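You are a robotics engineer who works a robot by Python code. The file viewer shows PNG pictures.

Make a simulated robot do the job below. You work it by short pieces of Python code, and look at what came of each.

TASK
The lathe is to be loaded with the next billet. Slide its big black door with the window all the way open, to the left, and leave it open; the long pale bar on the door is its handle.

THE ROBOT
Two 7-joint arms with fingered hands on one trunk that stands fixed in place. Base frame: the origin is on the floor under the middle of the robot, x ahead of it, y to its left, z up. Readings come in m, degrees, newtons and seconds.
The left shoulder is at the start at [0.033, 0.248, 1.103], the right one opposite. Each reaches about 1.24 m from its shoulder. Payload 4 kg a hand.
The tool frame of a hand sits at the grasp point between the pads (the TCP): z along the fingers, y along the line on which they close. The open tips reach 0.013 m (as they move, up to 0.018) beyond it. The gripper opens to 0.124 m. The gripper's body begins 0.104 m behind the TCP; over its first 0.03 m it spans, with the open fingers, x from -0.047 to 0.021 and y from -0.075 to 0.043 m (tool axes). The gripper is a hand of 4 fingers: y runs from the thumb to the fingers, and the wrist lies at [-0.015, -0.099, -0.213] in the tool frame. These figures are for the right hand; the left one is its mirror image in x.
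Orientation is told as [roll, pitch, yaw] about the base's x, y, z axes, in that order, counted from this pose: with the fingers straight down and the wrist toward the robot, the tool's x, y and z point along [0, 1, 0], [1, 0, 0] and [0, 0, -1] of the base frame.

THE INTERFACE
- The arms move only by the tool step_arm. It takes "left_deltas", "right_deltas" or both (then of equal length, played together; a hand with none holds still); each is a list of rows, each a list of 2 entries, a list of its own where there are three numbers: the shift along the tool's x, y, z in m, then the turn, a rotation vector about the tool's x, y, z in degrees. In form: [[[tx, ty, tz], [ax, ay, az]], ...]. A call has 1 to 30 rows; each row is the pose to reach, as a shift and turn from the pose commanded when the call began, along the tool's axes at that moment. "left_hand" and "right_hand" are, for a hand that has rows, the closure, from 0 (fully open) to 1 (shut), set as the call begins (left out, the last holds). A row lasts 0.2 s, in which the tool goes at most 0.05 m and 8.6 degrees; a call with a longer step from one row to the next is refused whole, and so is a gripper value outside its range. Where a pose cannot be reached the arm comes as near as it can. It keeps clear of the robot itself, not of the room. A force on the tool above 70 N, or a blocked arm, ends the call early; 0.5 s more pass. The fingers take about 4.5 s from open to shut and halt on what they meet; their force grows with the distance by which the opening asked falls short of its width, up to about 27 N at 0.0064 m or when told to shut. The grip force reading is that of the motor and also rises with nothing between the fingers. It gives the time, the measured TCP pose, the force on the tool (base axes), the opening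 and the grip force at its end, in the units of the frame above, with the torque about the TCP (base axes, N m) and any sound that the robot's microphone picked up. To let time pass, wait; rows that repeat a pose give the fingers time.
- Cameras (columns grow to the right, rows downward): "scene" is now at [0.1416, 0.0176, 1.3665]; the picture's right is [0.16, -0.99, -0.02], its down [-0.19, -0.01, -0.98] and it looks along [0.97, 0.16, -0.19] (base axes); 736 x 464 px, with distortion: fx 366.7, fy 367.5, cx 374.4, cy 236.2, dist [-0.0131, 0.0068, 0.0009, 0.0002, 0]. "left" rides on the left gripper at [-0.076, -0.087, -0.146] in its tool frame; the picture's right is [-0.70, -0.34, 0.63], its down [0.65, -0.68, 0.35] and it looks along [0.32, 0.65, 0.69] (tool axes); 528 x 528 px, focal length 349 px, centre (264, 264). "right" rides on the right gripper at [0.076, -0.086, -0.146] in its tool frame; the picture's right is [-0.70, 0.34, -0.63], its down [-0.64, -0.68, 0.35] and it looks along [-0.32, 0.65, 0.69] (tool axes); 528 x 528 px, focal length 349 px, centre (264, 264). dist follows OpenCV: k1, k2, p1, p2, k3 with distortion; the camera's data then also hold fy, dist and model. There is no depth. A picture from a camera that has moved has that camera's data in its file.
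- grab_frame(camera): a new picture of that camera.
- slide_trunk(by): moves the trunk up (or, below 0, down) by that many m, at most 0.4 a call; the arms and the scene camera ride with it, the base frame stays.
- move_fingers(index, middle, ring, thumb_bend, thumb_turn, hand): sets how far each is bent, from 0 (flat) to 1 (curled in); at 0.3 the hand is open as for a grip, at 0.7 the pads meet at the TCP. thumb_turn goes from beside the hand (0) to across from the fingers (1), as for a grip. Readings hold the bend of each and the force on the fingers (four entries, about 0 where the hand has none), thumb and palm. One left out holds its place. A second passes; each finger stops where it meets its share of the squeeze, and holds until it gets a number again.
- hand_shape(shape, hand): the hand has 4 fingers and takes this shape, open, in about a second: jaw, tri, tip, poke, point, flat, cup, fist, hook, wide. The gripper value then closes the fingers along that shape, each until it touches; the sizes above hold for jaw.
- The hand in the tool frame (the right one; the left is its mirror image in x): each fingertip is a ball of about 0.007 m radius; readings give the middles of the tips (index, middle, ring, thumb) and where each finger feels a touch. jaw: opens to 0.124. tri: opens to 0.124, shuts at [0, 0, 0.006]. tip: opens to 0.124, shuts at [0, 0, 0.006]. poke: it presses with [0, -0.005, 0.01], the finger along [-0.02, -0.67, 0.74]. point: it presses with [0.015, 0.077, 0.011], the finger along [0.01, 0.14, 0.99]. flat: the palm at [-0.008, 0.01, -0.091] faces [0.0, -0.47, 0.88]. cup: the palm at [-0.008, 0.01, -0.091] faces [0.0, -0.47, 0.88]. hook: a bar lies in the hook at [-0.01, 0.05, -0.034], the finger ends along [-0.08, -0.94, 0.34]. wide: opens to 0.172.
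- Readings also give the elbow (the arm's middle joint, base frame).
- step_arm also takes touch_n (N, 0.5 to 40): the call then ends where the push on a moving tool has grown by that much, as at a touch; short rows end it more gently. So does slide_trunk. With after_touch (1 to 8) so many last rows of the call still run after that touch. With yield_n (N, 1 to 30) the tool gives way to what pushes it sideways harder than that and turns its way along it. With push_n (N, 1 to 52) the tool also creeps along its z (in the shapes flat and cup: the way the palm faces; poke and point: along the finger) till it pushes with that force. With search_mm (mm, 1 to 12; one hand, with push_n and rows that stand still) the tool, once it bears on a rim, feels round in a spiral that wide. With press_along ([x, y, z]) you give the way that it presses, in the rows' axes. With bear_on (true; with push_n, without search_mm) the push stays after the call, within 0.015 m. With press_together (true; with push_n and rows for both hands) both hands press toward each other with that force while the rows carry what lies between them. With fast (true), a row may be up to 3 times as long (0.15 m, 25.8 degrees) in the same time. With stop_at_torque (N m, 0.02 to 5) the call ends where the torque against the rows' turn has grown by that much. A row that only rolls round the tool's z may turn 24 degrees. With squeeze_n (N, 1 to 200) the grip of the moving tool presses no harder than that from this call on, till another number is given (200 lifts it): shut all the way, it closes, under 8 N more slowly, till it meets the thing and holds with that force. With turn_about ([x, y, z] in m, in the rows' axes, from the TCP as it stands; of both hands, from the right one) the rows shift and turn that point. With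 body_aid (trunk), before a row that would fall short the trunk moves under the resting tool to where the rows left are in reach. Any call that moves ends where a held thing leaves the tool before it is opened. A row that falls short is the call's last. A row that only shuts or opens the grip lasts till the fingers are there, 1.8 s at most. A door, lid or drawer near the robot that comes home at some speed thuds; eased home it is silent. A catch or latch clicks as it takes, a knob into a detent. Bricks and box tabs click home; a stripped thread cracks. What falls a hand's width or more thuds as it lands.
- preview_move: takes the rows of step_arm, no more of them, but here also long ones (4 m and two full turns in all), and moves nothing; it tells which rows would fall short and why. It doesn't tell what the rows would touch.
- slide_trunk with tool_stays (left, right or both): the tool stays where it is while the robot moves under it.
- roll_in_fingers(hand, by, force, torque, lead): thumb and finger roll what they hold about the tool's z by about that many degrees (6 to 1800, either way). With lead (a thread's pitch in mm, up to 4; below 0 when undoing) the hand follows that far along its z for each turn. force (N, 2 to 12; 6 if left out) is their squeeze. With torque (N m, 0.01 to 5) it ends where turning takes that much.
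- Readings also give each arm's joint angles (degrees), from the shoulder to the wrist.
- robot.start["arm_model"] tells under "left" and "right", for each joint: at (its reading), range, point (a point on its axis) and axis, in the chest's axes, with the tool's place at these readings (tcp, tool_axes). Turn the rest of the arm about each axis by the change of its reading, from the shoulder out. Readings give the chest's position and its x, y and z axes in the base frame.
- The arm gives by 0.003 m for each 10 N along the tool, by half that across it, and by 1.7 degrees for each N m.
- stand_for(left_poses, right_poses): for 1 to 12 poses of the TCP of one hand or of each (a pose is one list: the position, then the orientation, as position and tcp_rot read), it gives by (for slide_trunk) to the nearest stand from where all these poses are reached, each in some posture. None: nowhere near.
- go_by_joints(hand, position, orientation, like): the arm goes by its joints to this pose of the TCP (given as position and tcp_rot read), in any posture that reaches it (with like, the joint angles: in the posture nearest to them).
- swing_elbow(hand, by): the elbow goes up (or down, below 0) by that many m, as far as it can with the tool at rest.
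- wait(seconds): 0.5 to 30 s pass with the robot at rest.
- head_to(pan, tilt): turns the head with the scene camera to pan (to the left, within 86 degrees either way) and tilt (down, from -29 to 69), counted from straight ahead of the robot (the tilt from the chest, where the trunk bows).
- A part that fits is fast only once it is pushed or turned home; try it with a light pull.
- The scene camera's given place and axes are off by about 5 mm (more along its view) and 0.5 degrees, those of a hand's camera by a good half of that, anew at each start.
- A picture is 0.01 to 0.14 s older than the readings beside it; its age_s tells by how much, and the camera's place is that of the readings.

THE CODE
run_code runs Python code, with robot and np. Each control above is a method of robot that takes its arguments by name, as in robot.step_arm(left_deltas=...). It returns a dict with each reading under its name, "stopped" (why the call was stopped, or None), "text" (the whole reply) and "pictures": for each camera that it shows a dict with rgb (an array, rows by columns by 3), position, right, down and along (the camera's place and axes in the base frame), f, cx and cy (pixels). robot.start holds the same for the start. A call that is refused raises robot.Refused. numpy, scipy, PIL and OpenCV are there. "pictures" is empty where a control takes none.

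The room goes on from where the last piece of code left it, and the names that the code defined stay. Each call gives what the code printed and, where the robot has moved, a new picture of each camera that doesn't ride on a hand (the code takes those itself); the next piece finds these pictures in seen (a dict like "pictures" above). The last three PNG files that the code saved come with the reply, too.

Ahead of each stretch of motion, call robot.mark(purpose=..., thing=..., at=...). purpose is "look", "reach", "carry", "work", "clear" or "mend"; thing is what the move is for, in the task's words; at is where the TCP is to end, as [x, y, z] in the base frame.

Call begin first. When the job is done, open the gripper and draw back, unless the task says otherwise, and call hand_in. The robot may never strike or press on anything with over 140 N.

Request:
begin()

```text
The code runs in /workdir/runs/start0.
time_s: 0.0
left_position: [0.5304, 0.437, 1.5154]
left_tcp_rot: [-0.1, 0.0, 0.0]
left_contact_force: [-0.1, -0.2, -0.1]
left_moment: [-0.01, 0.0, 0.01]
left_gripper_width: 0.1238
left_finger_force: 0.1
left_shape: jaw
left_bend: [0.3, 0.3, 0.3, 0.3, 0.98]
left_finger forces: [0.0, 0.0, 0.0, 0.0, 0.1, 0.0]
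left_fingertips: [[-0.008, 0.0685, 0.0043], [0.0091, 0.0684, 0.005], [0.0255, 0.069, -0.0001], [0.0004, -0.0692, 0.0008]]
left_joint angles: [6.7, 132.3, 39.6, 88.3, 122.8, -86.2, 24.0]
left_elbow: [0.0602, 0.6171, 1.4696]
right_position: [0.6175, -0.1442, 1.4906]
right_tcp_rot: [0.0, 0.0, 0.0]
right_contact_force: [-0.8, -0.7, -0.1]
right_moment: [0.0, -0.01, 0.0]
right_gripper_width: 0.1238
right_finger_force: 0.0
right_shape: jaw
right_bend: [0.3, 0.3, 0.3, 0.3, 0.98]
right_finger forces: [0.1, 0.0, 0.0, 0.0, 0.0, 0.1]
right_fingertips: [[0.0084, 0.0688, 0.0057], [-0.0086, 0.0681, 0.0052], [-0.0262, 0.0699, 0.0005], [-0.0005, -0.0687, 0.0015]]
right_joint angles: [138.5, 34.0, -75.7, 86.9, 93.5, -107.3, 54.0]
right_elbow: [0.3594, -0.5093, 1.4138]
trunk travel left (down, up): [-0.264, 0.214]
chest position: [-0.0035, 0.001, 1.1055]
chest axes: [[0.9935, -0.0004, -0.1137], [0.0002, 1.0, -0.0014], [0.1137, 0.0014, 0.9935]]
head pan, tilt: [9.5, 4.7]
at 0 s; pictures: scene
```

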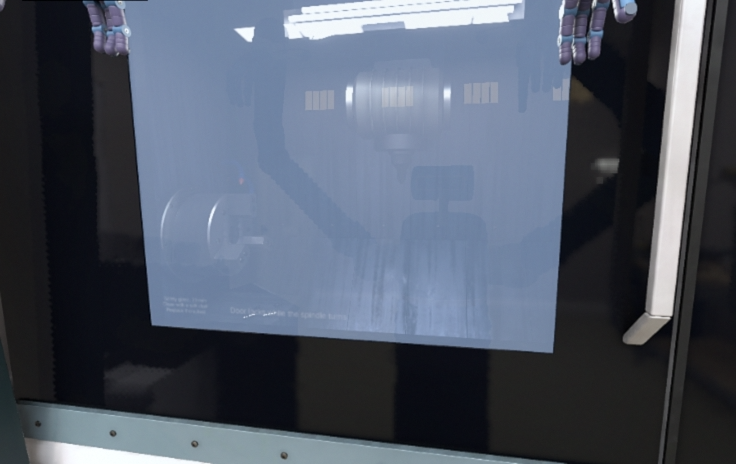

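```python
from PIL import Image
import json
print(robot.start.keys())
print(robot.start['arm_model'])
def save(p,name,s=1):
    im=Image.fromarray(p['rgb'])
    if s!=1: im=im.resize((int(im.width*s),int(im.height*s)),Image.LANCZOS)
    im.save(name)
def meta(p): return {k:v for k,v in p.items() if k!='rgb'}
P0={}
for c in ['scene','left','right']:
    r=robot.grab_frame(camera=c)
    P0[c]=r['pictures'][c]
    print(c,meta(P0[c]))
    save(P0[c],c+'0.png',2)
```

```text
dict_keys(['stopped', 'text', 'time_s', 'left_position', 'left_tcp_rot', 'left_contact_force', 'left_moment', 'left_gripper_width', 'left_finger_force', 'left_shape', 'left_bend', 'left_finger forces', 'left_fingertips', 'left_joint angles', 'left_elbow', 'right_position', 'right_tcp_rot', 'right_contact_force', 'right_moment', 'right_gripper_width', 'right_finger_force', 'right_shape', 'right_bend', 'right_finger forces', 'right_fingertips', 'right_joint angles', 'right_elbow', 'trunk travel left (down, up)', 'chest position', 'chest axes', 'head pan, tilt', 'pictures', 'arm_model'])
{'left': {'at': [6.7, 132.27, 39.62, 88.28, 122.83, -86.18, 24.02], 'range': [[-66.0, 170.0], [-23.0, 147.0], [-147.0, 147.0], [2.0, 144.0], [-164.0, 164.0], [-115.0, 115.0], [-172.0, 172.0]], 'point': [[0.0359, 0.1612, 0.0019], [0.0359, 0.2465, 0.002], [0.0233, 0.3618, 0.1064], [0.0197, 0.6151, 0.3703], [0.1243, 0.5801, 0.4832], [0.3545, 0.4472, 0.6727], [0.3925, 0.4472, 0.6329]], 'axis': [[0.0002, -1.0, -0.0014], [0.9928, 0.0, 0.1202], [0.0809, -0.7391, -0.6688], [0.7015, 0.5189, -0.4885], [-0.7053, 0.4072, -0.5803], [-0.2944, -0.9129, -0.2827], [-0.6905, -0.0013, 0.7233]], 'slides': [False, False, False, False, False, False, False], 'tcp': [0.4777, 0.4325, 0.4724], 'tool_axes': [[-0.0001, 1.0, 0.0018], [0.9932, -0.0002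, 0.1162], [0.1162, 0.0018, -0.9932]]}, 'right': {'at': [138.55, 34.04, -75.72, 86.91, 93.46, -107.28, 53.96], 'range': [[-66.0, 170.0], [-23.0, 147.0], [-147.0, 147.0], [2.0, 144.0], [-164.0, 164.0], [-115.0, 115.0], [-172.0, 172.0]], 'point': [[0.036, -0.1643, 0.0015], [0.036, -0.2496, 0.0013], [0.1212, -0.337, 0.0984], [0.3264, -0.5118, 0.3458], [0.3769, -0.4154, 0.4602], [0.4427, -0.1638, 0.6575], [0.4807, -0.1637, 0.6177]], 'axis': [[0.0002, -1.0, -0.0014], [0.7518, 0.001, -0.6593], [0.5464, -0.5606, 0.6222], [-0.8196, -0.2052, 0.5349], [0.2014, 0.7709, 0.6043], [0.5848, -0.5896, 0.5572], [0.6905, 0.0014, -0.7233]], 'slides': [False, False, False, False, False, False, False], 'tcp': [0.5659, -0.1484, 0.4572], 'tool_axes': [[0.0001, 1.0, 0.002], [0.9932, -0.0003, 0.1162], [0.1162, 0.002, -0.9932]]}}
scene {'position': array([0.1416, 0.0176, 1.3665]), 'right': array([ 0.1633, -0.9864, -0.0173]), 'down': array([-0.1933, -0.0148, -0.981 ]), 'along': array([ 0.9675,  0.1635, -0.1931]), 'f': 366.7, 'cx': 374.4, 'cy': 236.2, 'fy': 367.5, 'dist': array([-0.0131,  0.0068,  0.0009,  0.0002,  0.    ]), 'model': 'radial', 'age_s': 0.03}
left {'position': array([0.4442, 0.3609, 1.6615]), 'right': array([-0.3383, -0.6968, -0.6326]), 'down': array([-0.6816,  0.6448, -0.3459]), 'along': array([ 0.649 ,  0.3141, -0.693 ]), 'f': 348.9, 'cx': 264.0, 'cy': 264.0, 'age_s': 0.039}
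right {'position': array([ 0.5304, -0.0682,  1.6375]), 'right': array([ 0.338 , -0.6957,  0.6338]), 'down': array([-0.6832, -0.6446, -0.3431]), 'along': array([ 0.6472, -0.3171, -0.6933]), 'f': 348.9, 'cx': 264.0, 'cy': 264.0, 'age_s': 0.03}
at 0 s; pictures: scene0.png, left0.png, right0.png
```

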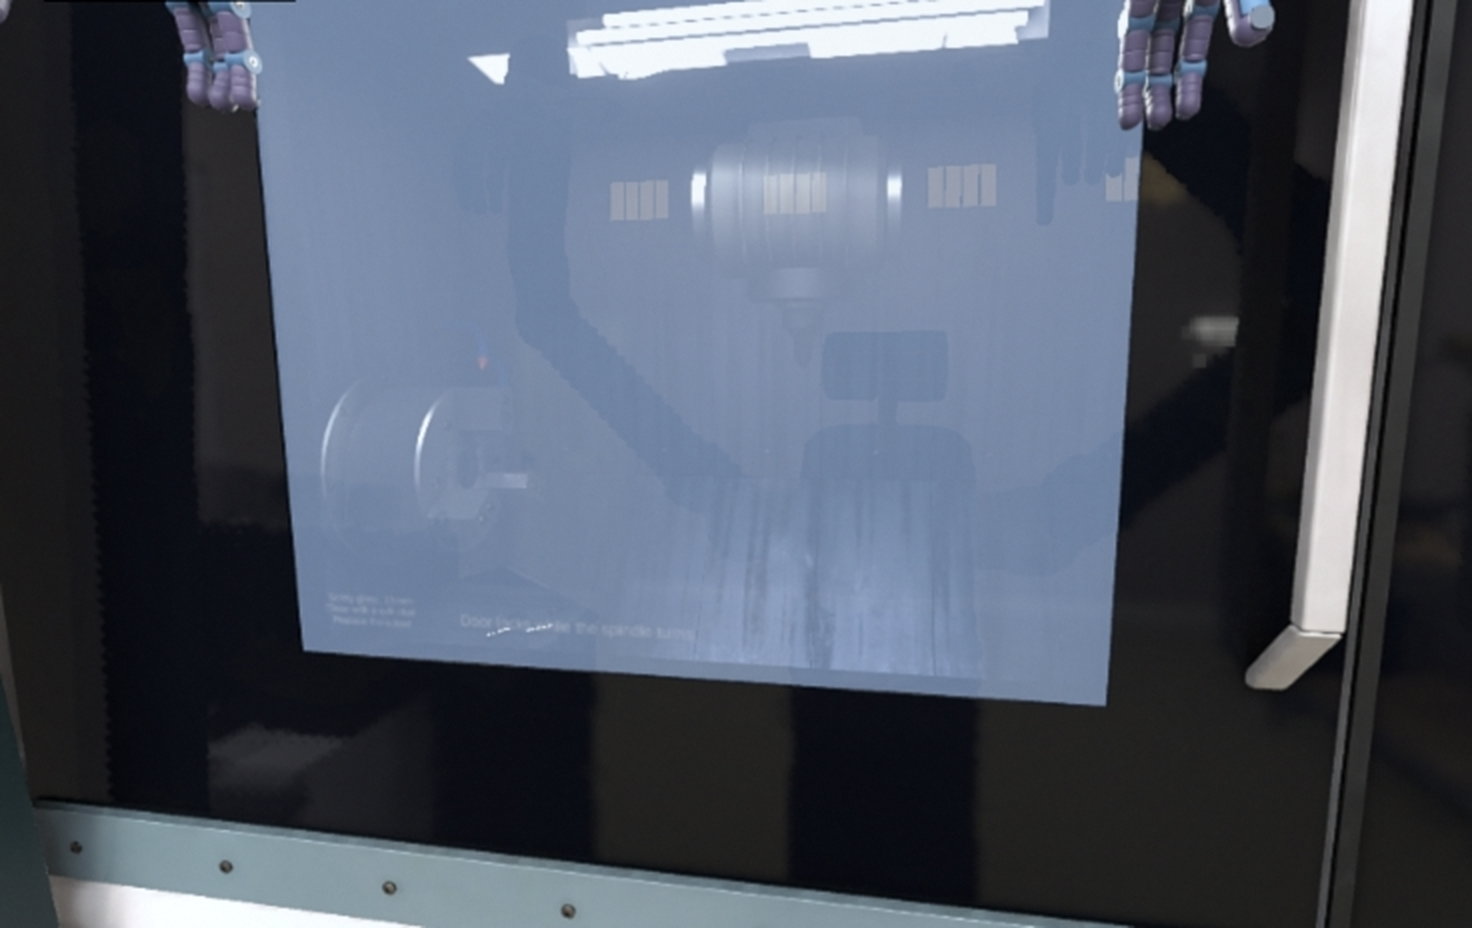

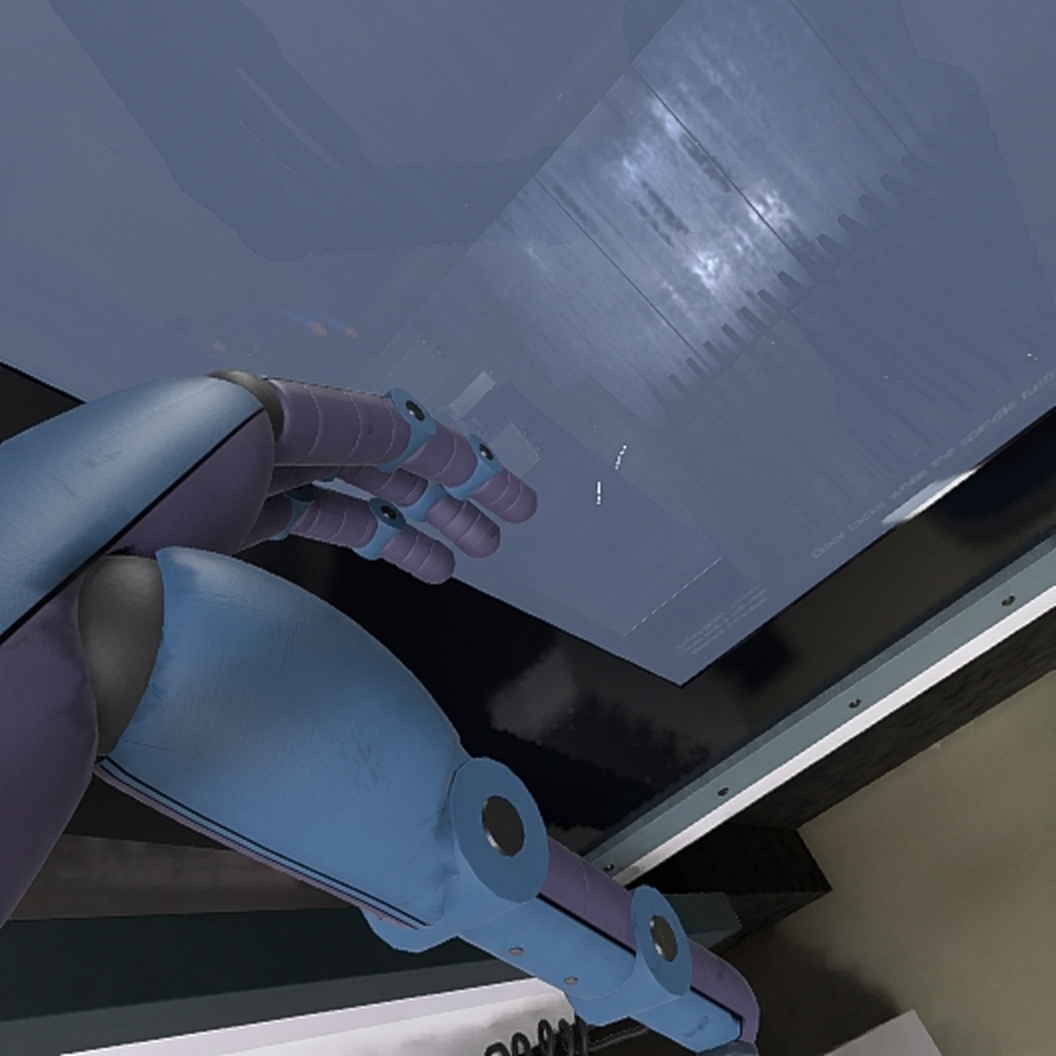

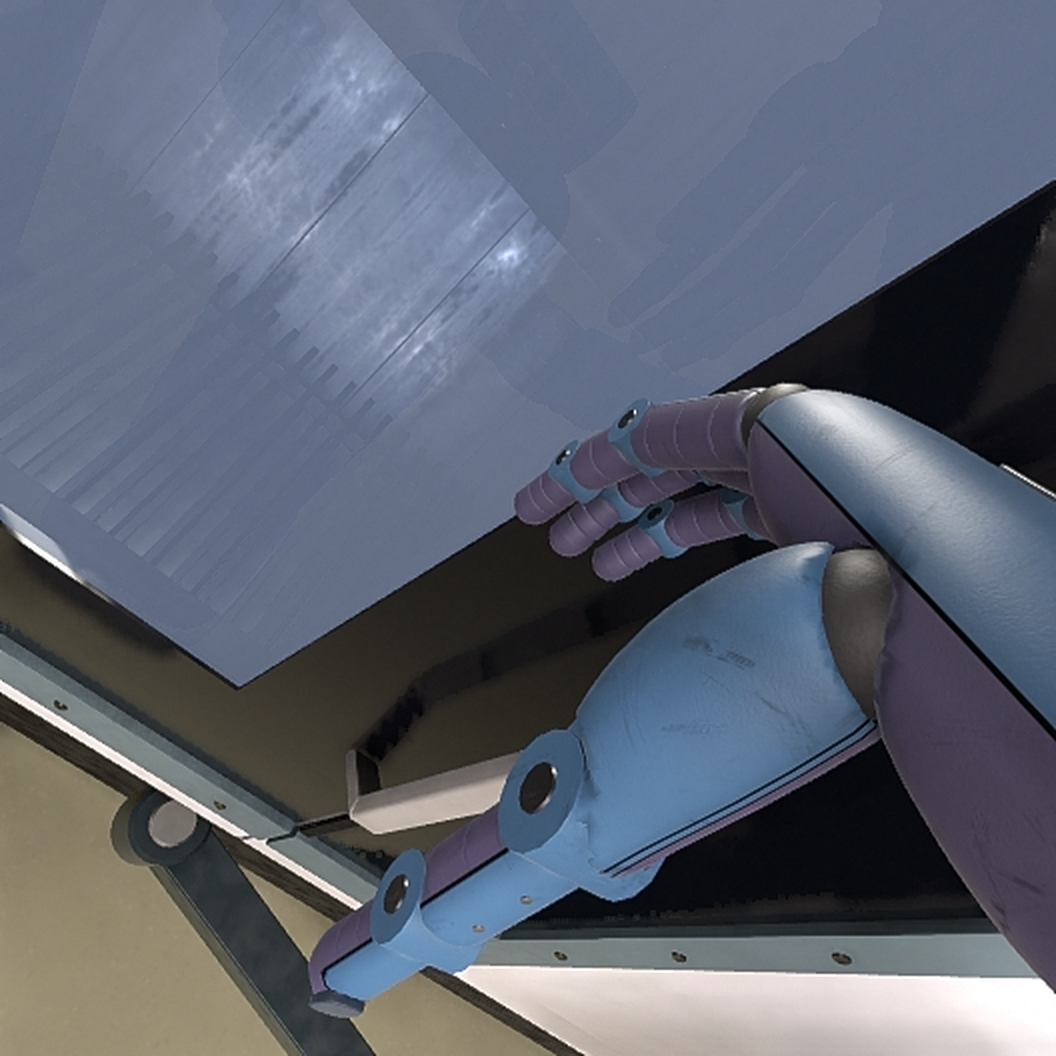

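```python
import cv2
def ray(p,u,v):
    if 'dist' in p:
        K=np.array([[p['f'],0,p['cx']],[0,p['fy'],p['cy']],[0,0,1]])
        x,y=cv2.undistortPoints(np.array([[[u,v]]],float),K,np.array(p['dist']))[0,0]
    else:
        x,y=(u-p['cx'])/p['f'],(v-p['cy'])/p['f']
    d=np.array(p['along'])+x*np.array(p['right'])+y*np.array(p['down'])
    return np.array(p['position']),d/np.linalg.norm(d)
def tri(*rays):
    A=np.zeros((3,3));b=np.zeros(3)
    for o,d in rays:
        M=np.eye(3)-np.outer(d,d);A+=M;b+=M@o
    X=np.linalg.solve(A,b)
    return X,[float(np.linalg.norm(np.cross(X-o,d))) for o,d in rays]
def proj(p,X):
    X=np.atleast_2d(X)-p['position']
    c=np.stack([X@p['right'],X@p['down'],X@p['along']],1)
    if 'dist' in p:
        K=np.array([[p['f'],0,p['cx']],[0,p['fy'],p['cy']],[0,0,1]])
        return cv2.projectPoints(c,np.zeros(3),np.zeros(3),K,np.array(p['dist']))[0][:,0]
    return c[:,:2]/c[:,2:]*p['f']+[p['cx'],p['cy']]
def crop(p,box,name,s=6,g=1):
    a=p['rgb'][box[1]:box[3],box[0]:box[2]]
    a=(255*(a/255.)**g).astype(np.uint8)
    im=Image.fromarray(a);im.resize((im.width*s,im.height*s),Image.BICUBIC).save(name)
np.set_printoptions(precision=4,suppress=True)
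S,L,R=P0['scene'],P0['left'],P0['right']
print('WL',tri(ray(S,151.3,325.2),ray(L,340.7,342.2)))
print('WR',tri(ray(S,552.8,352.3),ray(R,118.8,343.7)))
print('screw1',tri(ray(S,37.7,423.5),ray(L,304.5,433.5)))
print('screw2',tri(ray(S,112.7,433.2),ray(L,361.5,395.7)))
print('screw3',tri(ray(S,194.7,443.7),ray(L,427.3,351.5)))
print('screw4',tri(ray(S,284,455.2),ray(L,504,300.2)))
crop(S,(596,270,716,370),'a.png',8)
crop(R,(140,340,290,440),'b.png',8)
crop(S,(140,160,370,340),'c.png',5)
```

```text
WL (array([0.7207, 0.5585, 1.0687]), [0.0021028969884937868, 0.002102896988493854])
WR (array([ 0.7233, -0.1686,  1.0647]), [0.003811144994872123, 0.0038111449948721454])
screw1 (array([0.6888, 0.8353, 0.8474]), [0.002468594159765631, 0.0024685941597658314])
screw2 (array([0.6889, 0.6552, 0.8448]), [0.0028046680854116944, 0.002804668085411538])
screw3 (array([0.6897, 0.4729, 0.8425]), [0.0028386878740002367, 0.002838687874000041])
screw4 (array([0.6895, 0.2896, 0.8411]), [0.0026320315336853767, 0.002632031533685496])
at 0 s; pictures: a.png, b.png, c.png
```

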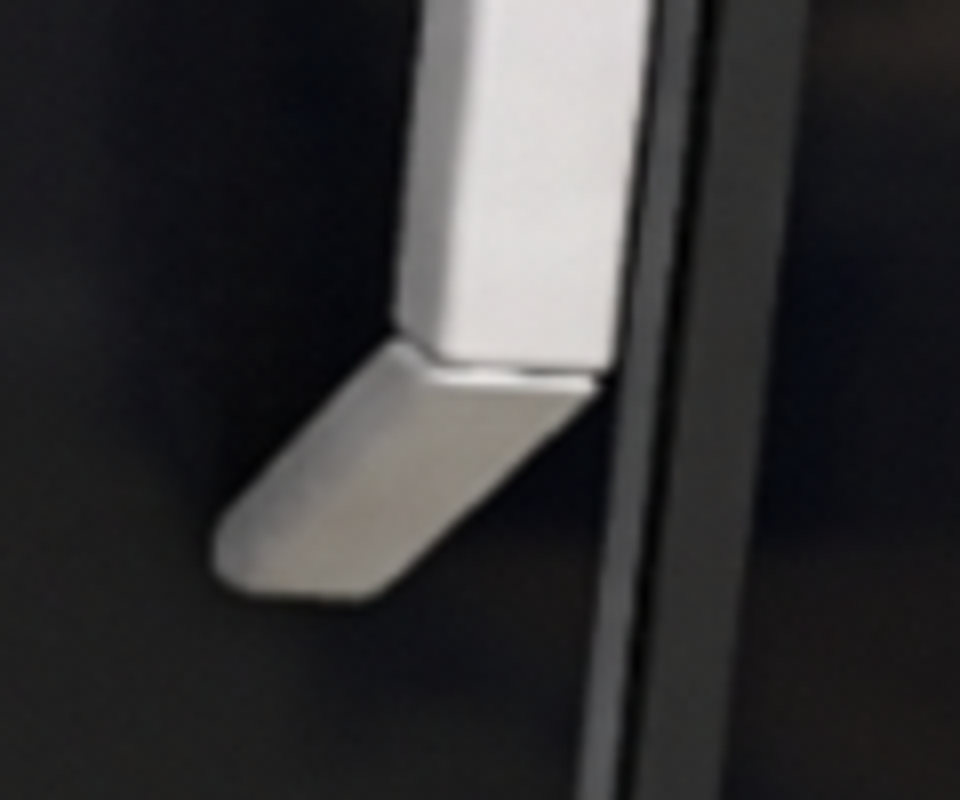

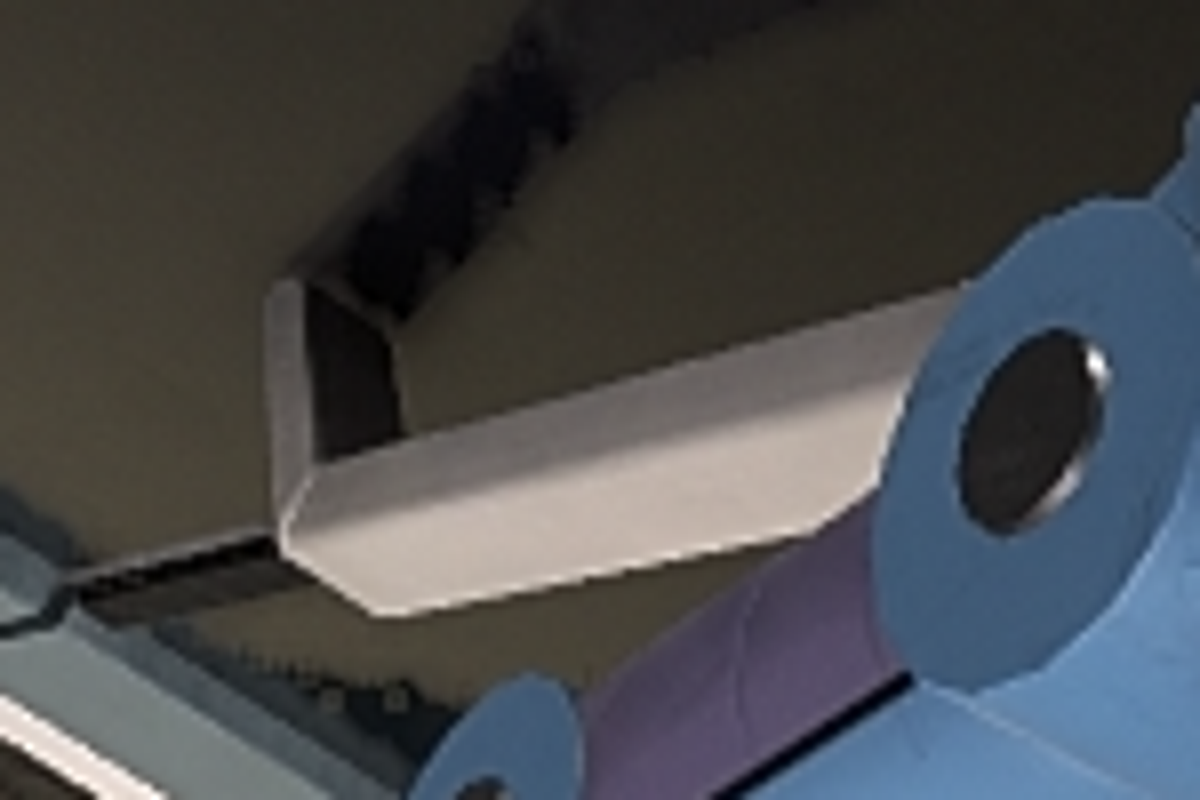

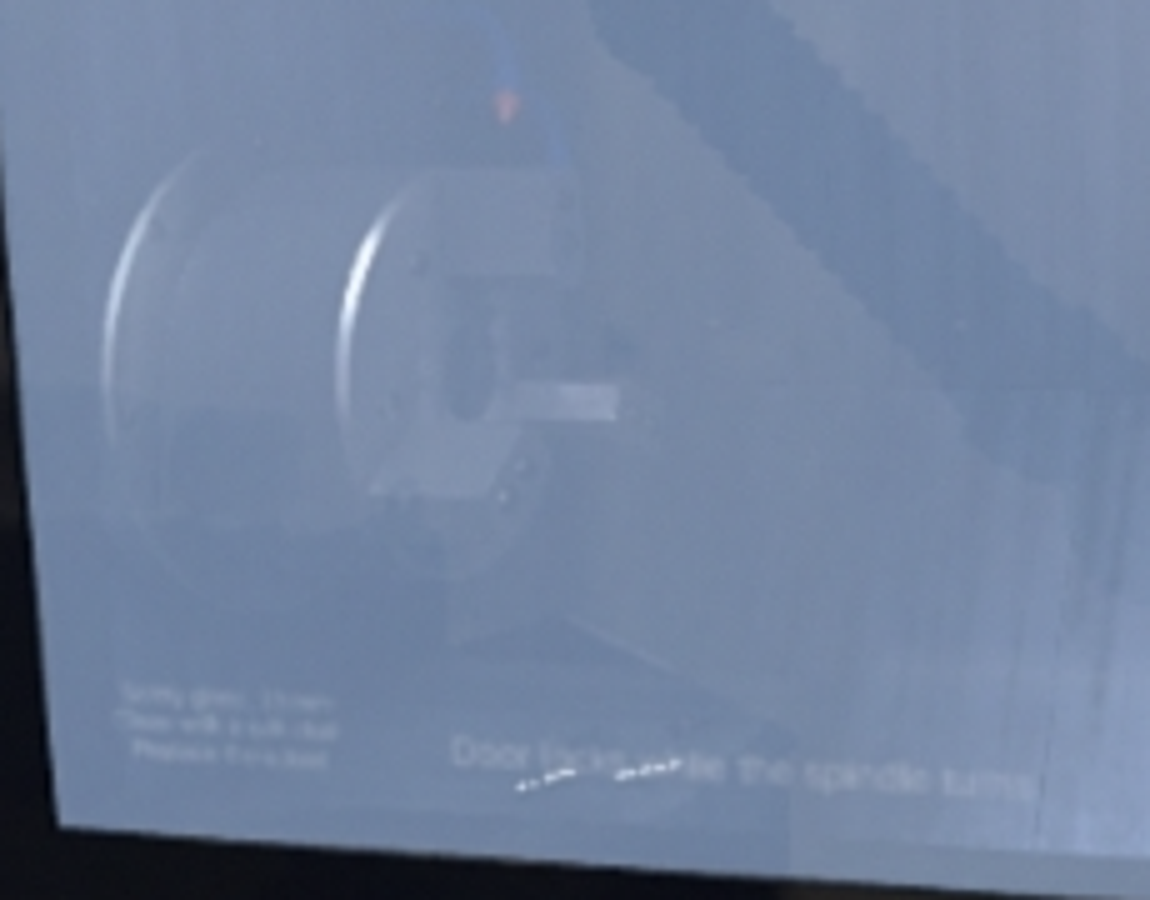

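```python
for n,a,b in [('FL',(650.5,315.1),(174.9,408.0)),('FR',(672,316),(187,416.7)),('BL',(644.9,310.5),(178.9,397.9))]:
    print(n,tri(ray(S,*a),ray(R,*b)))
def onx(p,u,v,x):
    o,d=ray(p,u,v);return o+d*(x-o[0])/d[0]
for uv in [(677,0),(684,0),(706,0),(650.5,315),(672,316)]:
    print(uv,onx(S,*uv,0.645))
print('door right edge',onx(S,665,440,0.722),onx(S,710,20,0.722))
print('door left',onx(S,18,400,0.722),onx(S,18,400,0.69))
S2=robot.grab_frame(camera='scene')
print(S2['text'])
S2=S2['pictures']['scene']
d=np.abs(S2['rgb'].astype(int)-S['rgb'].astype(int))
print(d[180:290,155:280].mean(),d[180:290,155:280].max(),d.mean())
crop(S,(0,0,736,464),'a.png',2,0.5)
crop(L,(0,330,528,528),'b.png',3,0.6)
```

```text
FL (array([ 0.6627, -0.2678,  1.1588]), [0.004972949406859842, 0.0049729494068596215])
FR (array([ 0.6612, -0.2914,  1.1593]), [0.006491109682926259, 0.006491109682926159])
BL (array([ 0.6761, -0.2665,  1.1599]), [0.005869577003316249, 0.0058695770033162925])
(677, 0) [ 0.645  -0.2473  1.5421]
(684, 0) [ 0.645  -0.2543  1.5415]
(706, 0) [ 0.645  -0.2762  1.5396]
(650.5, 315) [ 0.645  -0.2634  1.1665]
(672, 316) [ 0.645  -0.2888  1.1664]
door right edge [ 0.722  -0.3519  0.9252] [ 0.722  -0.3291  1.5421]
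door left [0.722  0.9197 0.8718] [0.69   0.87   0.8991]
taken
0.8041454545454545 4 0.7980492175787106
at 0 s; pictures: a.png, b.png
```

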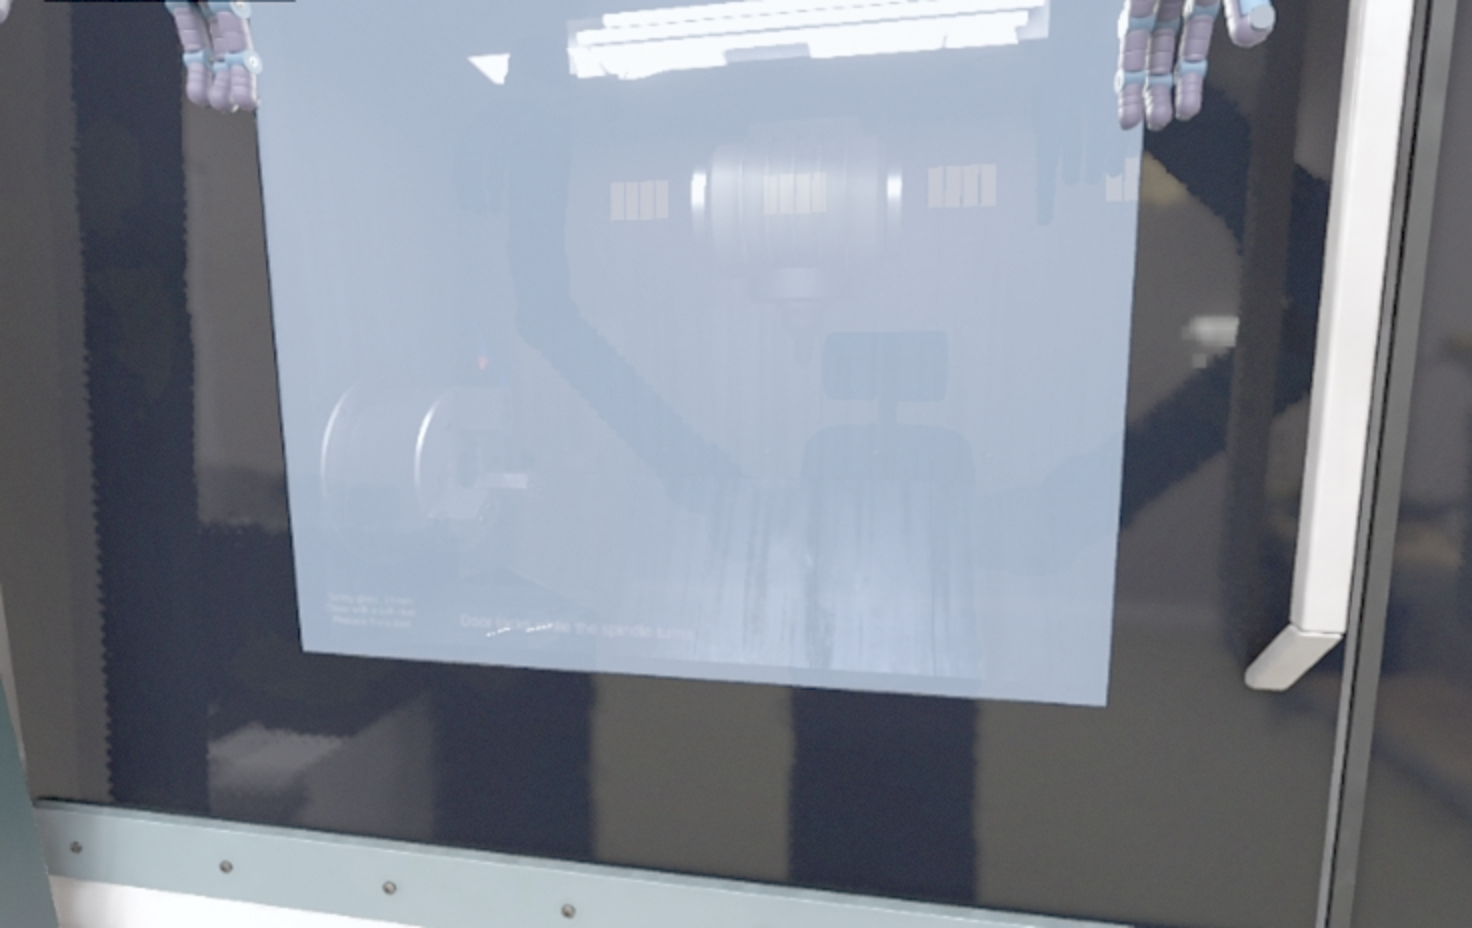

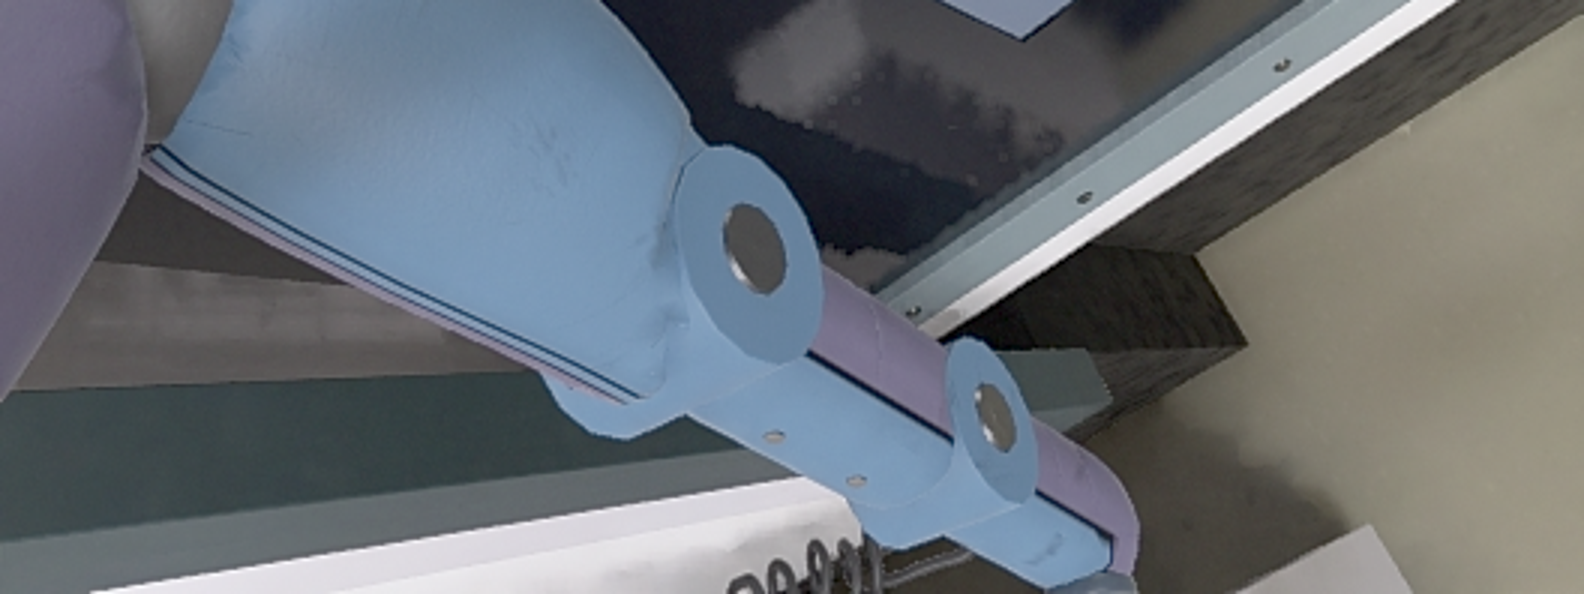

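```python
robot.mark(purpose='look',thing='the way of the door, to the left',at=[0.5304,0.437,1.5154])
r=robot.head_to(pan=42,tilt=0)
print(r['text'])
SL=robot.grab_frame(camera='scene')['pictures']['scene']
print(meta(SL))
crop(SL,(0,0,736,464),'a.png',2,0.7)
```

```text
time_s: 1.4
left_position: [0.5301, 0.4373, 1.5154]
left_tcp_rot: [-0.1, 0.0, 0.0]
left_contact_force: [-0.6, 0.5, 1.1]
left_moment: [0.02, 0.04, 0.0]
left_gripper_width: 0.1238
left_finger_force: 0.0
left_shape: jaw
left_bend: [0.3, 0.3, 0.3, 0.3, 0.98]
left_finger forces: [0.0, 0.0, 0.0, 0.0, 0.1, 0.0]
left_fingertips: [[-0.008, 0.0685, 0.0043], [0.0091, 0.0684, 0.005], [0.0255, 0.069, -0.0001], [0.0004, -0.0692, 0.0008]]
left_joint angles: [6.7, 132.3, 39.6, 88.2, 122.9, -86.2, 24.0]
left_elbow: [0.0602, 0.6171, 1.4696]
right_position: [0.6173, -0.1441, 1.4904]
right_tcp_rot: [-0.1, 0.0, 0.0]
right_contact_force: [0.5, -0.2, 0.0]
right_moment: [-0.03, 0.0, 0.0]
right_gripper_width: 0.1238
right_finger_force: 0.0
right_shape: jaw
right_bend: [0.3, 0.3, 0.3, 0.3, 0.98]
right_finger forces: [0.1, 0.0, 0.0, 0.1, 0.0, 0.1]
right_fingertips: [[0.0084, 0.0688, 0.0057], [-0.0086, 0.0681, 0.0052], [-0.0262, 0.0699, 0.0005], [-0.0005, -0.0687, 0.0015]]
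right_joint angles: [138.5, 34.0, -75.7, 86.9, 93.5, -107.3, 54.0]
right_elbow: [0.3594, -0.5093, 1.4138]
trunk travel left (down, up): [-0.264, 0.214]
chest position: [-0.0035, 0.001, 1.1055]
chest axes: [[0.9935, -0.0002, -0.1137], [0.0, 1.0, -0.0014], [0.1137, 0.0014, 0.9935]]
head pan, tilt: [42.0, 0.0]
{'position': array([0.1181, 0.0646, 1.377 ]), 'right': array([ 0.6653, -0.7428, -0.0751]), 'down': array([-0.1135, -0.0012, -0.9935]), 'along': array([ 0.7379,  0.6695, -0.0851]), 'f': 366.7, 'cx': 374.4, 'cy': 236.2, 'fy': 367.5, 'dist': array([-0.0131,  0.0068,  0.0009,  0.0002,  0.    ]), 'model': 'radial', 'age_s': 0.046}
at 1 s; pictures: scene, a.png
```

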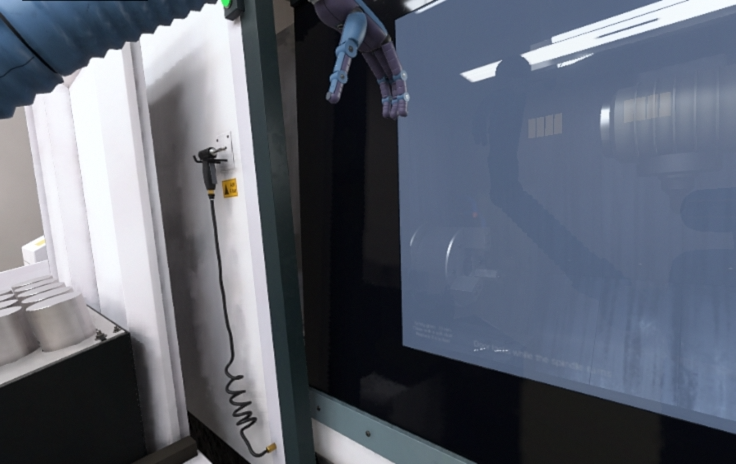

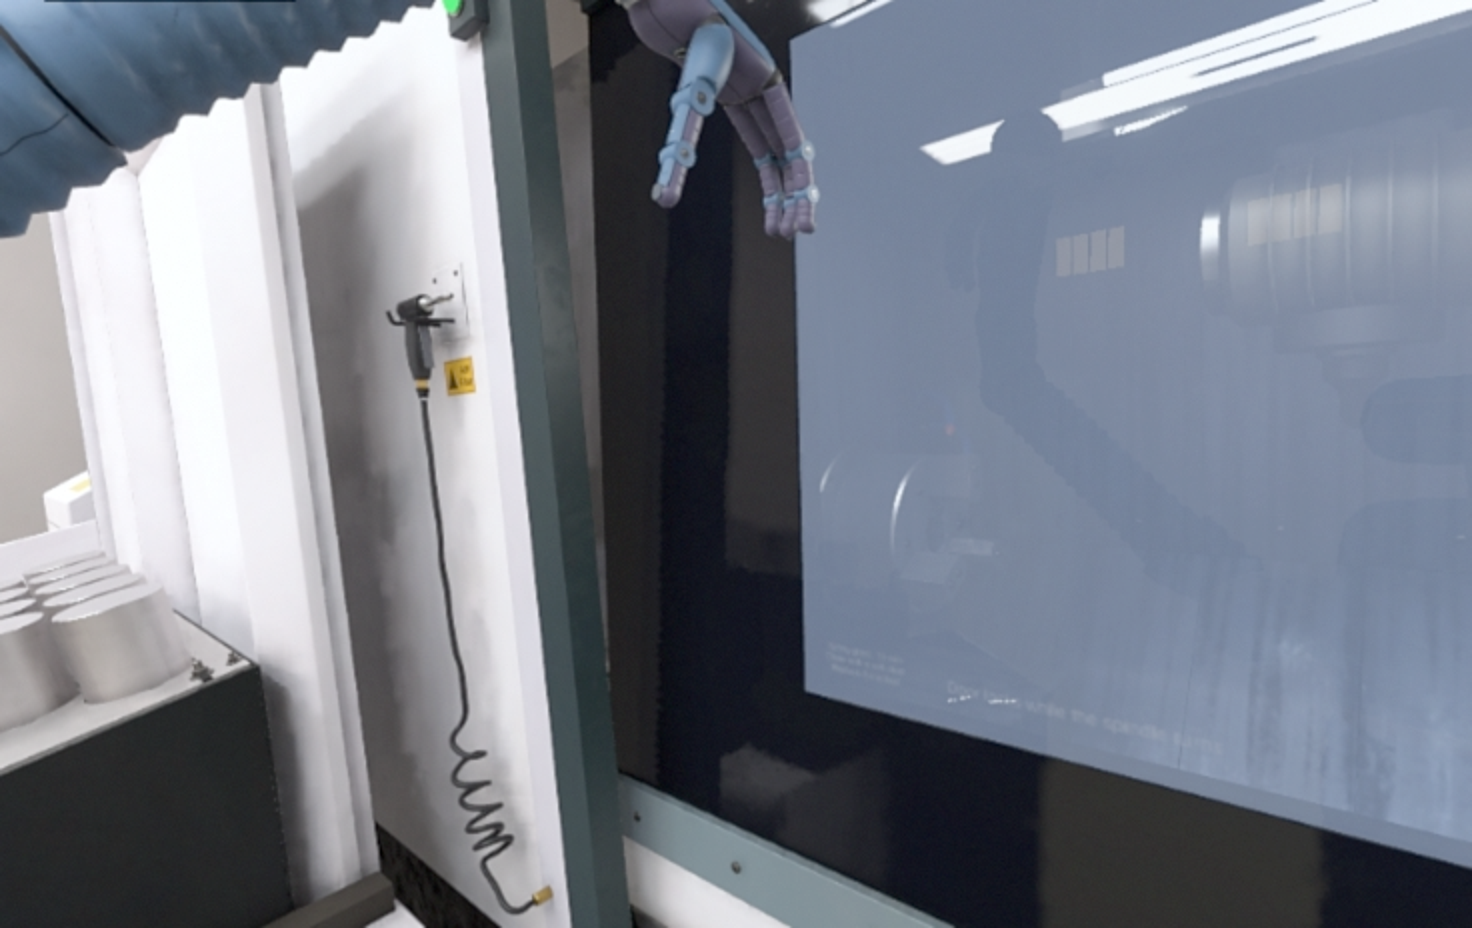

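```python
def plane(p,a,b):
    o,d1=ray(p,*a);_,d2=ray(p,*b);n=np.cross(d1,d2);n/=np.linalg.norm(n);return n,n@o
def line_at(pl1,pl2,zs):
    return np.array([np.linalg.solve(np.array([pl1[0],pl2[0],[0,0,1]]),[pl1[1],pl2[1],z]) for z in zs])
zs=[0.9,1.2,1.5]
print('post far',line_at(plane(SL,(275.5,30),(314,430)),plane(L,(0,330+392/3),(520/3,330+370/3)),zs))
print('post mid',line_at(plane(SL,(257.5,10),(299,460)),plane(L,(0,330+540/3),(740/3,330+452/3)),zs))
print('post near',line_at(plane(SL,(242.5,35),(285,460)),plane(L,(30,330+592/3),(800/3,330+478/3)),zs))
print('win left',line_at(plane(SL,(395,25),(402.3,344)),plane(L,(0,181),(340.7,342.2)),zs))
print('win left',line_at(plane(S,(128,55),(151.3,325.2)),plane(L,(0,181),(340.7,342.2)),zs))
print('win right',line_at(plane(S,(571,65),(552.8,352.3)),plane(R,(527,90),(118.8,343.7)),zs))
# vanishing direction
n1=plane(S,(128,55),(151.3,325.2))[0];n2=plane(S,(571,65),(552.8,352.3))[0];n3=plane(S,(706,0),(672,316))[0]
for a,b in[(n1,n2),(n1,n3)]:
    v=np.cross(a,b);print(v/v[2])
crop(SL,(395,190,535,330),'a.png',6)
crop(S,(145,160,285,300),'b.png',6)
```

```text
post far [[0.6228 0.7681 0.9   ]
 [0.6212 0.7674 1.2   ]
 [0.6197 0.7667 1.5   ]]
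post mid [[0.5761 0.7723 0.9   ]
 [0.5771 0.7711 1.2   ]
 [0.5781 0.77   1.5   ]]
post near [[0.5812 0.8431 0.9   ]
 [0.5813 0.8427 1.2   ]
 [0.5815 0.8424 1.5   ]]
win left [[0.7488 0.5855 0.9   ]
 [0.7915 0.6011 1.2   ]
 [0.8341 0.6167 1.5   ]]
win left [[0.7277 0.572  0.9   ]
 [0.7511 0.5753 1.2   ]
 [0.7745 0.5785 1.5   ]]
win right [[ 0.7858 -0.1951  0.9   ]
 [ 0.8213 -0.2017  1.2   ]
 [ 0.8567 -0.2082  1.5   ]]
[ 0.0617 -0.0038  1.    ]
[ 0.0622 -0.0034  1.    ]
at 1 s; pictures: a.png, b.png
```

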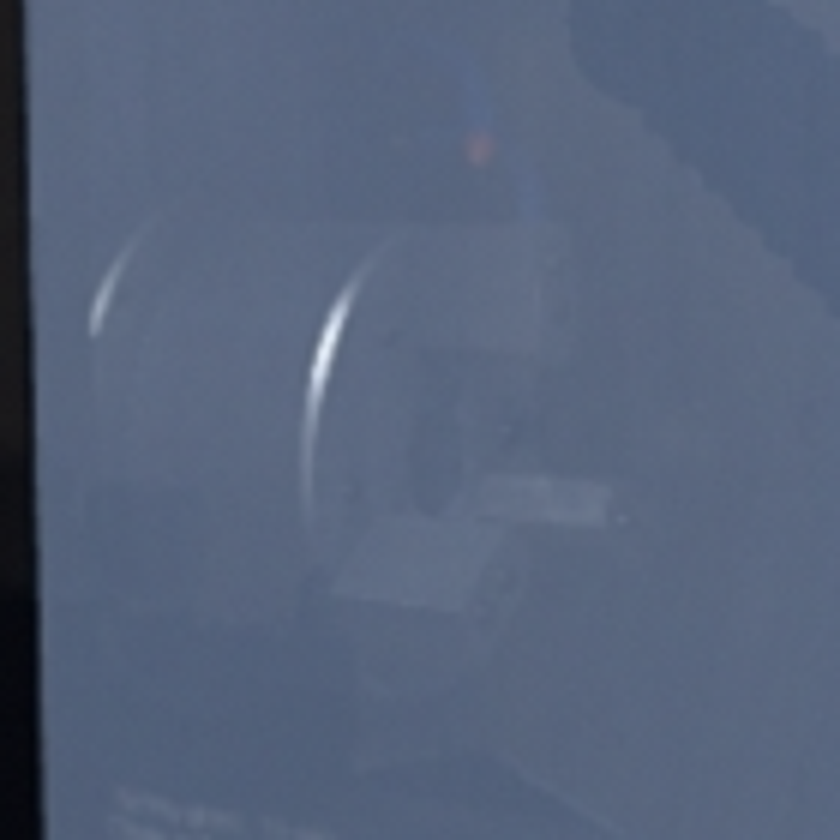

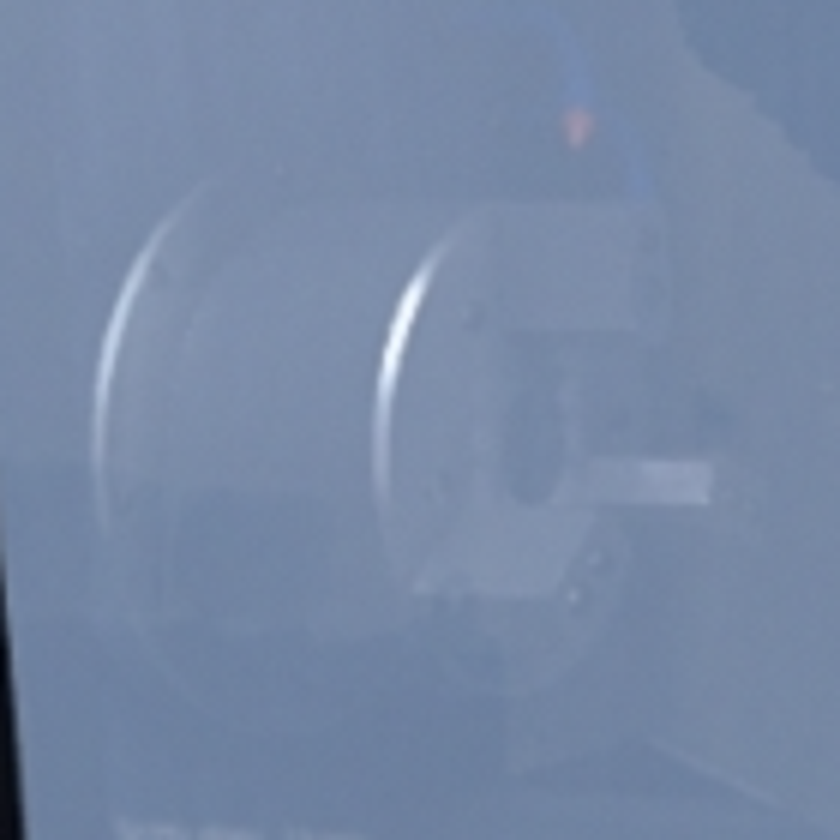

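```python
from scipy.spatial.transform import Rotation as Rot, Slerp
R0=np.array([[0,1,0],[1,0,0],[0,0,-1]],float).T
def rpy2R(r): return Rot.from_euler('xyz',r,degrees=True).as_matrix()@R0
def R2rpy(M): return Rot.from_matrix(M@R0.T).as_euler('xyz',degrees=True)
def rows_from(p0,M0,poses):
    return [[(M0.T@(np.array(p)-p0)).tolist(),Rot.from_matrix(M0.T@M).as_rotvec(degrees=True).tolist()] for p,M in poses]
last=r
def cur(h,r=None):
    r=r or last
    return np.array(r[h+'_position']),rpy2R(r[h+'_tcp_rot'])
lean=np.degrees(np.arctan(0.062))
def grip(sign,psi):
    z=np.array([np.cos(np.radians(psi)),np.sin(np.radians(psi)),0]);y=sign*np.array([-z[1],z[0],0]);x=np.cross(y,z)
    return Rot.from_euler('y',lean,degrees=True).as_matrix()@np.stack([x,y,z],1)
for h,sg,psi in [('right',1,0),('right',1,15),('right',-1,0),('right',-1,45),('right',-1,80),('left',1,0),('left',-1,0)]:
  for zz in [1.25]:
    M=grip(sg,psi);p0,M0=cur(h);xx=0.668+0.062*(zz-1.16)+0.008
    poses=[(np.array([xx,-0.28,zz])-0.1*M[:,2],M)]+[([xx,y,zz],M) for y in np.arange(-0.28,0.75,0.05)]
    try:
        q=robot.preview_move(**{h+'_deltas':rows_from(p0,M0,poses)})
        print(h,sg,psi,zz,q['text'],'\n')
    except robot.Refused as e: print(h,sg,psi,'refused',e)
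```

```text
right 1 0 1.25 right hand would fall short: row 19, 20, 21, 22 (row 19: the arm would meet the robot's body; short by 0.02 m and 0.0 degrees; no clear posture reaches the last pose from here; with body_aid the robot looks for a place from which the rows are in reach)
right fingertips at the last pose, as now bent (base frame): [[0.684, 0.788, 1.246], [0.685, 0.788, 1.263], [0.681, 0.789, 1.281], [0.68, 0.65, 1.254]] 

right 1 15 1.25 right hand would fall short: row 20, 21, 22 (row 20: the arm would meet the robot's body; short by 0.017 m and 0.0 degrees; no clear posture reaches the last pose from here; with body_aid the robot looks for a place from which the rows are in reach)
right fingertips at the last pose, as now bent (base frame): [[0.666, 0.787, 1.248], [0.667, 0.787, 1.264], [0.663, 0.786, 1.282], [0.698, 0.652, 1.253]] 

right -1 0 1.25 right hand would fall short: row 1, 2, 3, 4, 5, 6, 7, 8, 9, 10, 11, 12, 13, 14, 15, 16, 17, 18, 19, 20, 21, 22 (row 1: joint 4, 6, 7 at its end (1 is at the shoulder); short by 0.025 m and 11.0 degrees; no clear posture reaches the last pose from here; with body_aid the robot looks for a place from which the rows are in reach)
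right fingertips at the last pose, as now bent (base frame): [[0.685, 0.65, 1.262], [0.684, 0.65, 1.245], [0.678, 0.649, 1.228], [0.68, 0.788, 1.255]] 

right -1 45 1.25 right hand would fall short: row 19, 20, 21, 22 (row 19: the arm would meet the robot's body; short by 0.033 m and 0.0 degrees; no clear posture reaches the last pose from here; with body_aid the robot looks for a place from which the rows are in reach)
right fingertips at the last pose, as now bent (base frame): [[0.732, 0.673, 1.259], [0.731, 0.673, 1.242], [0.727, 0.669, 1.225], [0.631, 0.768, 1.258]] 

right -1 80 1.25 right hand would fall short: row 21, 22 (row 21: the arm would meet the robot's body; short by 0.02 m and 0.0 degrees; no clear posture reaches the last pose from here; with body_aid the robot looks for a place from which the rows are in reach)
right fingertips at the last pose, as now bent (base frame): [[0.749, 0.712, 1.258], [0.748, 0.712, 1.241], [0.747, 0.707, 1.224], [0.612, 0.732, 1.259]] 

left 1 0 1.25 left hand would fall short: row 1, 2, 3, 4, 5, 6, 7, 8, 9, 10, 11, 12, 13 (row 1: joint 2 at its end (1 is at the shoulder); short by 0.324 m and 50.0 degrees; another posture of the arm reaches the last pose; with body_aid the robot looks for a place from which the rows are in reach)
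left fingertips at the last pose, as now bent (base frame): [[0.686, 0.787, 1.26], [0.685, 0.787, 1.243], [0.679, 0.788, 1.227], [0.682, 0.649, 1.252]] 

left -1 0 1.25 left hand would fall short: row 1, 2, 3, 4, 5, 6 (row 1: joint 2 at its end (1 is at the shoulder); short by 0.3 m and 46.0 degrees; another posture of the arm reaches the last pose; with body_aid the robot looks for a place from which the rows are in reach)
left fingertips at the last pose, as now bent (base frame): [[0.685, 0.649, 1.244], [0.686, 0.649, 1.261], [0.682, 0.648, 1.278], [0.682, 0.787, 1.253]]
at 1 s; pictures: scene
```

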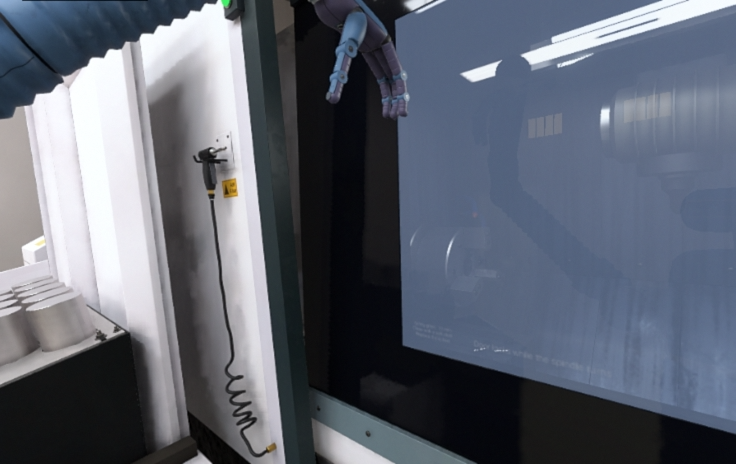

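```python
def bar(y,zz): return np.array([0.668+0.062*(zz-1.16),y,zz])
for h,sg,psi in [('right',1,0),('right',1,20),('right',-1,90),('left',1,0),('left',1,-20),('left',-1,0)]:
  for zz in [1.22,1.35,1.5]:
    M=grip(sg,psi)
    for ye in [0.72,0.62]:
        poses=[list(bar(y,zz))+list(R2rpy(M)) for y in np.linspace(-0.28,ye,6)]
        q=robot.stand_for(**{h+'_poses':poses})
        print(h,sg,psi,zz,ye,q['text'])
        if q.get('by') is not None: break
```

```text
right 1 0 1.22 0.72 by: None
right 1 0 1.22 0.62 by: None
right 1 0 1.35 0.72 by: None
right 1 0 1.35 0.62 by: None
right 1 0 1.5 0.72 by: None
right 1 0 1.5 0.62 by: None
right 1 20 1.22 0.72 by: None
right 1 20 1.22 0.62 by: 0.0
right 1 20 1.35 0.72 by: None
right 1 20 1.35 0.62 by: 0.1
right 1 20 1.5 0.72 by: None
right 1 20 1.5 0.62 by: None
right -1 90 1.22 0.72 by: None
right -1 90 1.22 0.62 by: 0.0
right -1 90 1.35 0.72 by: None
right -1 90 1.35 0.62 by: 0.0
right -1 90 1.5 0.72 by: None
right -1 90 1.5 0.62 by: 0.2
left 1 0 1.22 0.72 by: None
left 1 0 1.22 0.62 by: None
left 1 0 1.35 0.72 by: None
left 1 0 1.35 0.62 by: None
left 1 0 1.5 0.72 by: 0.2
left 1 -20 1.22 0.72 by: None
left 1 -20 1.22 0.62 by: None
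left 1 -20 1.35 0.72 by: None
left 1 -20 1.35 0.62 by: None
left 1 -20 1.5 0.72 by: None
left 1 -20 1.5 0.62 by: None
left -1 0 1.22 0.72 by: 0.0
left -1 0 1.35 0.72 by: 0.0
left -1 0 1.5 0.72 by: 0.1
at 1 s; pictures: scene
```

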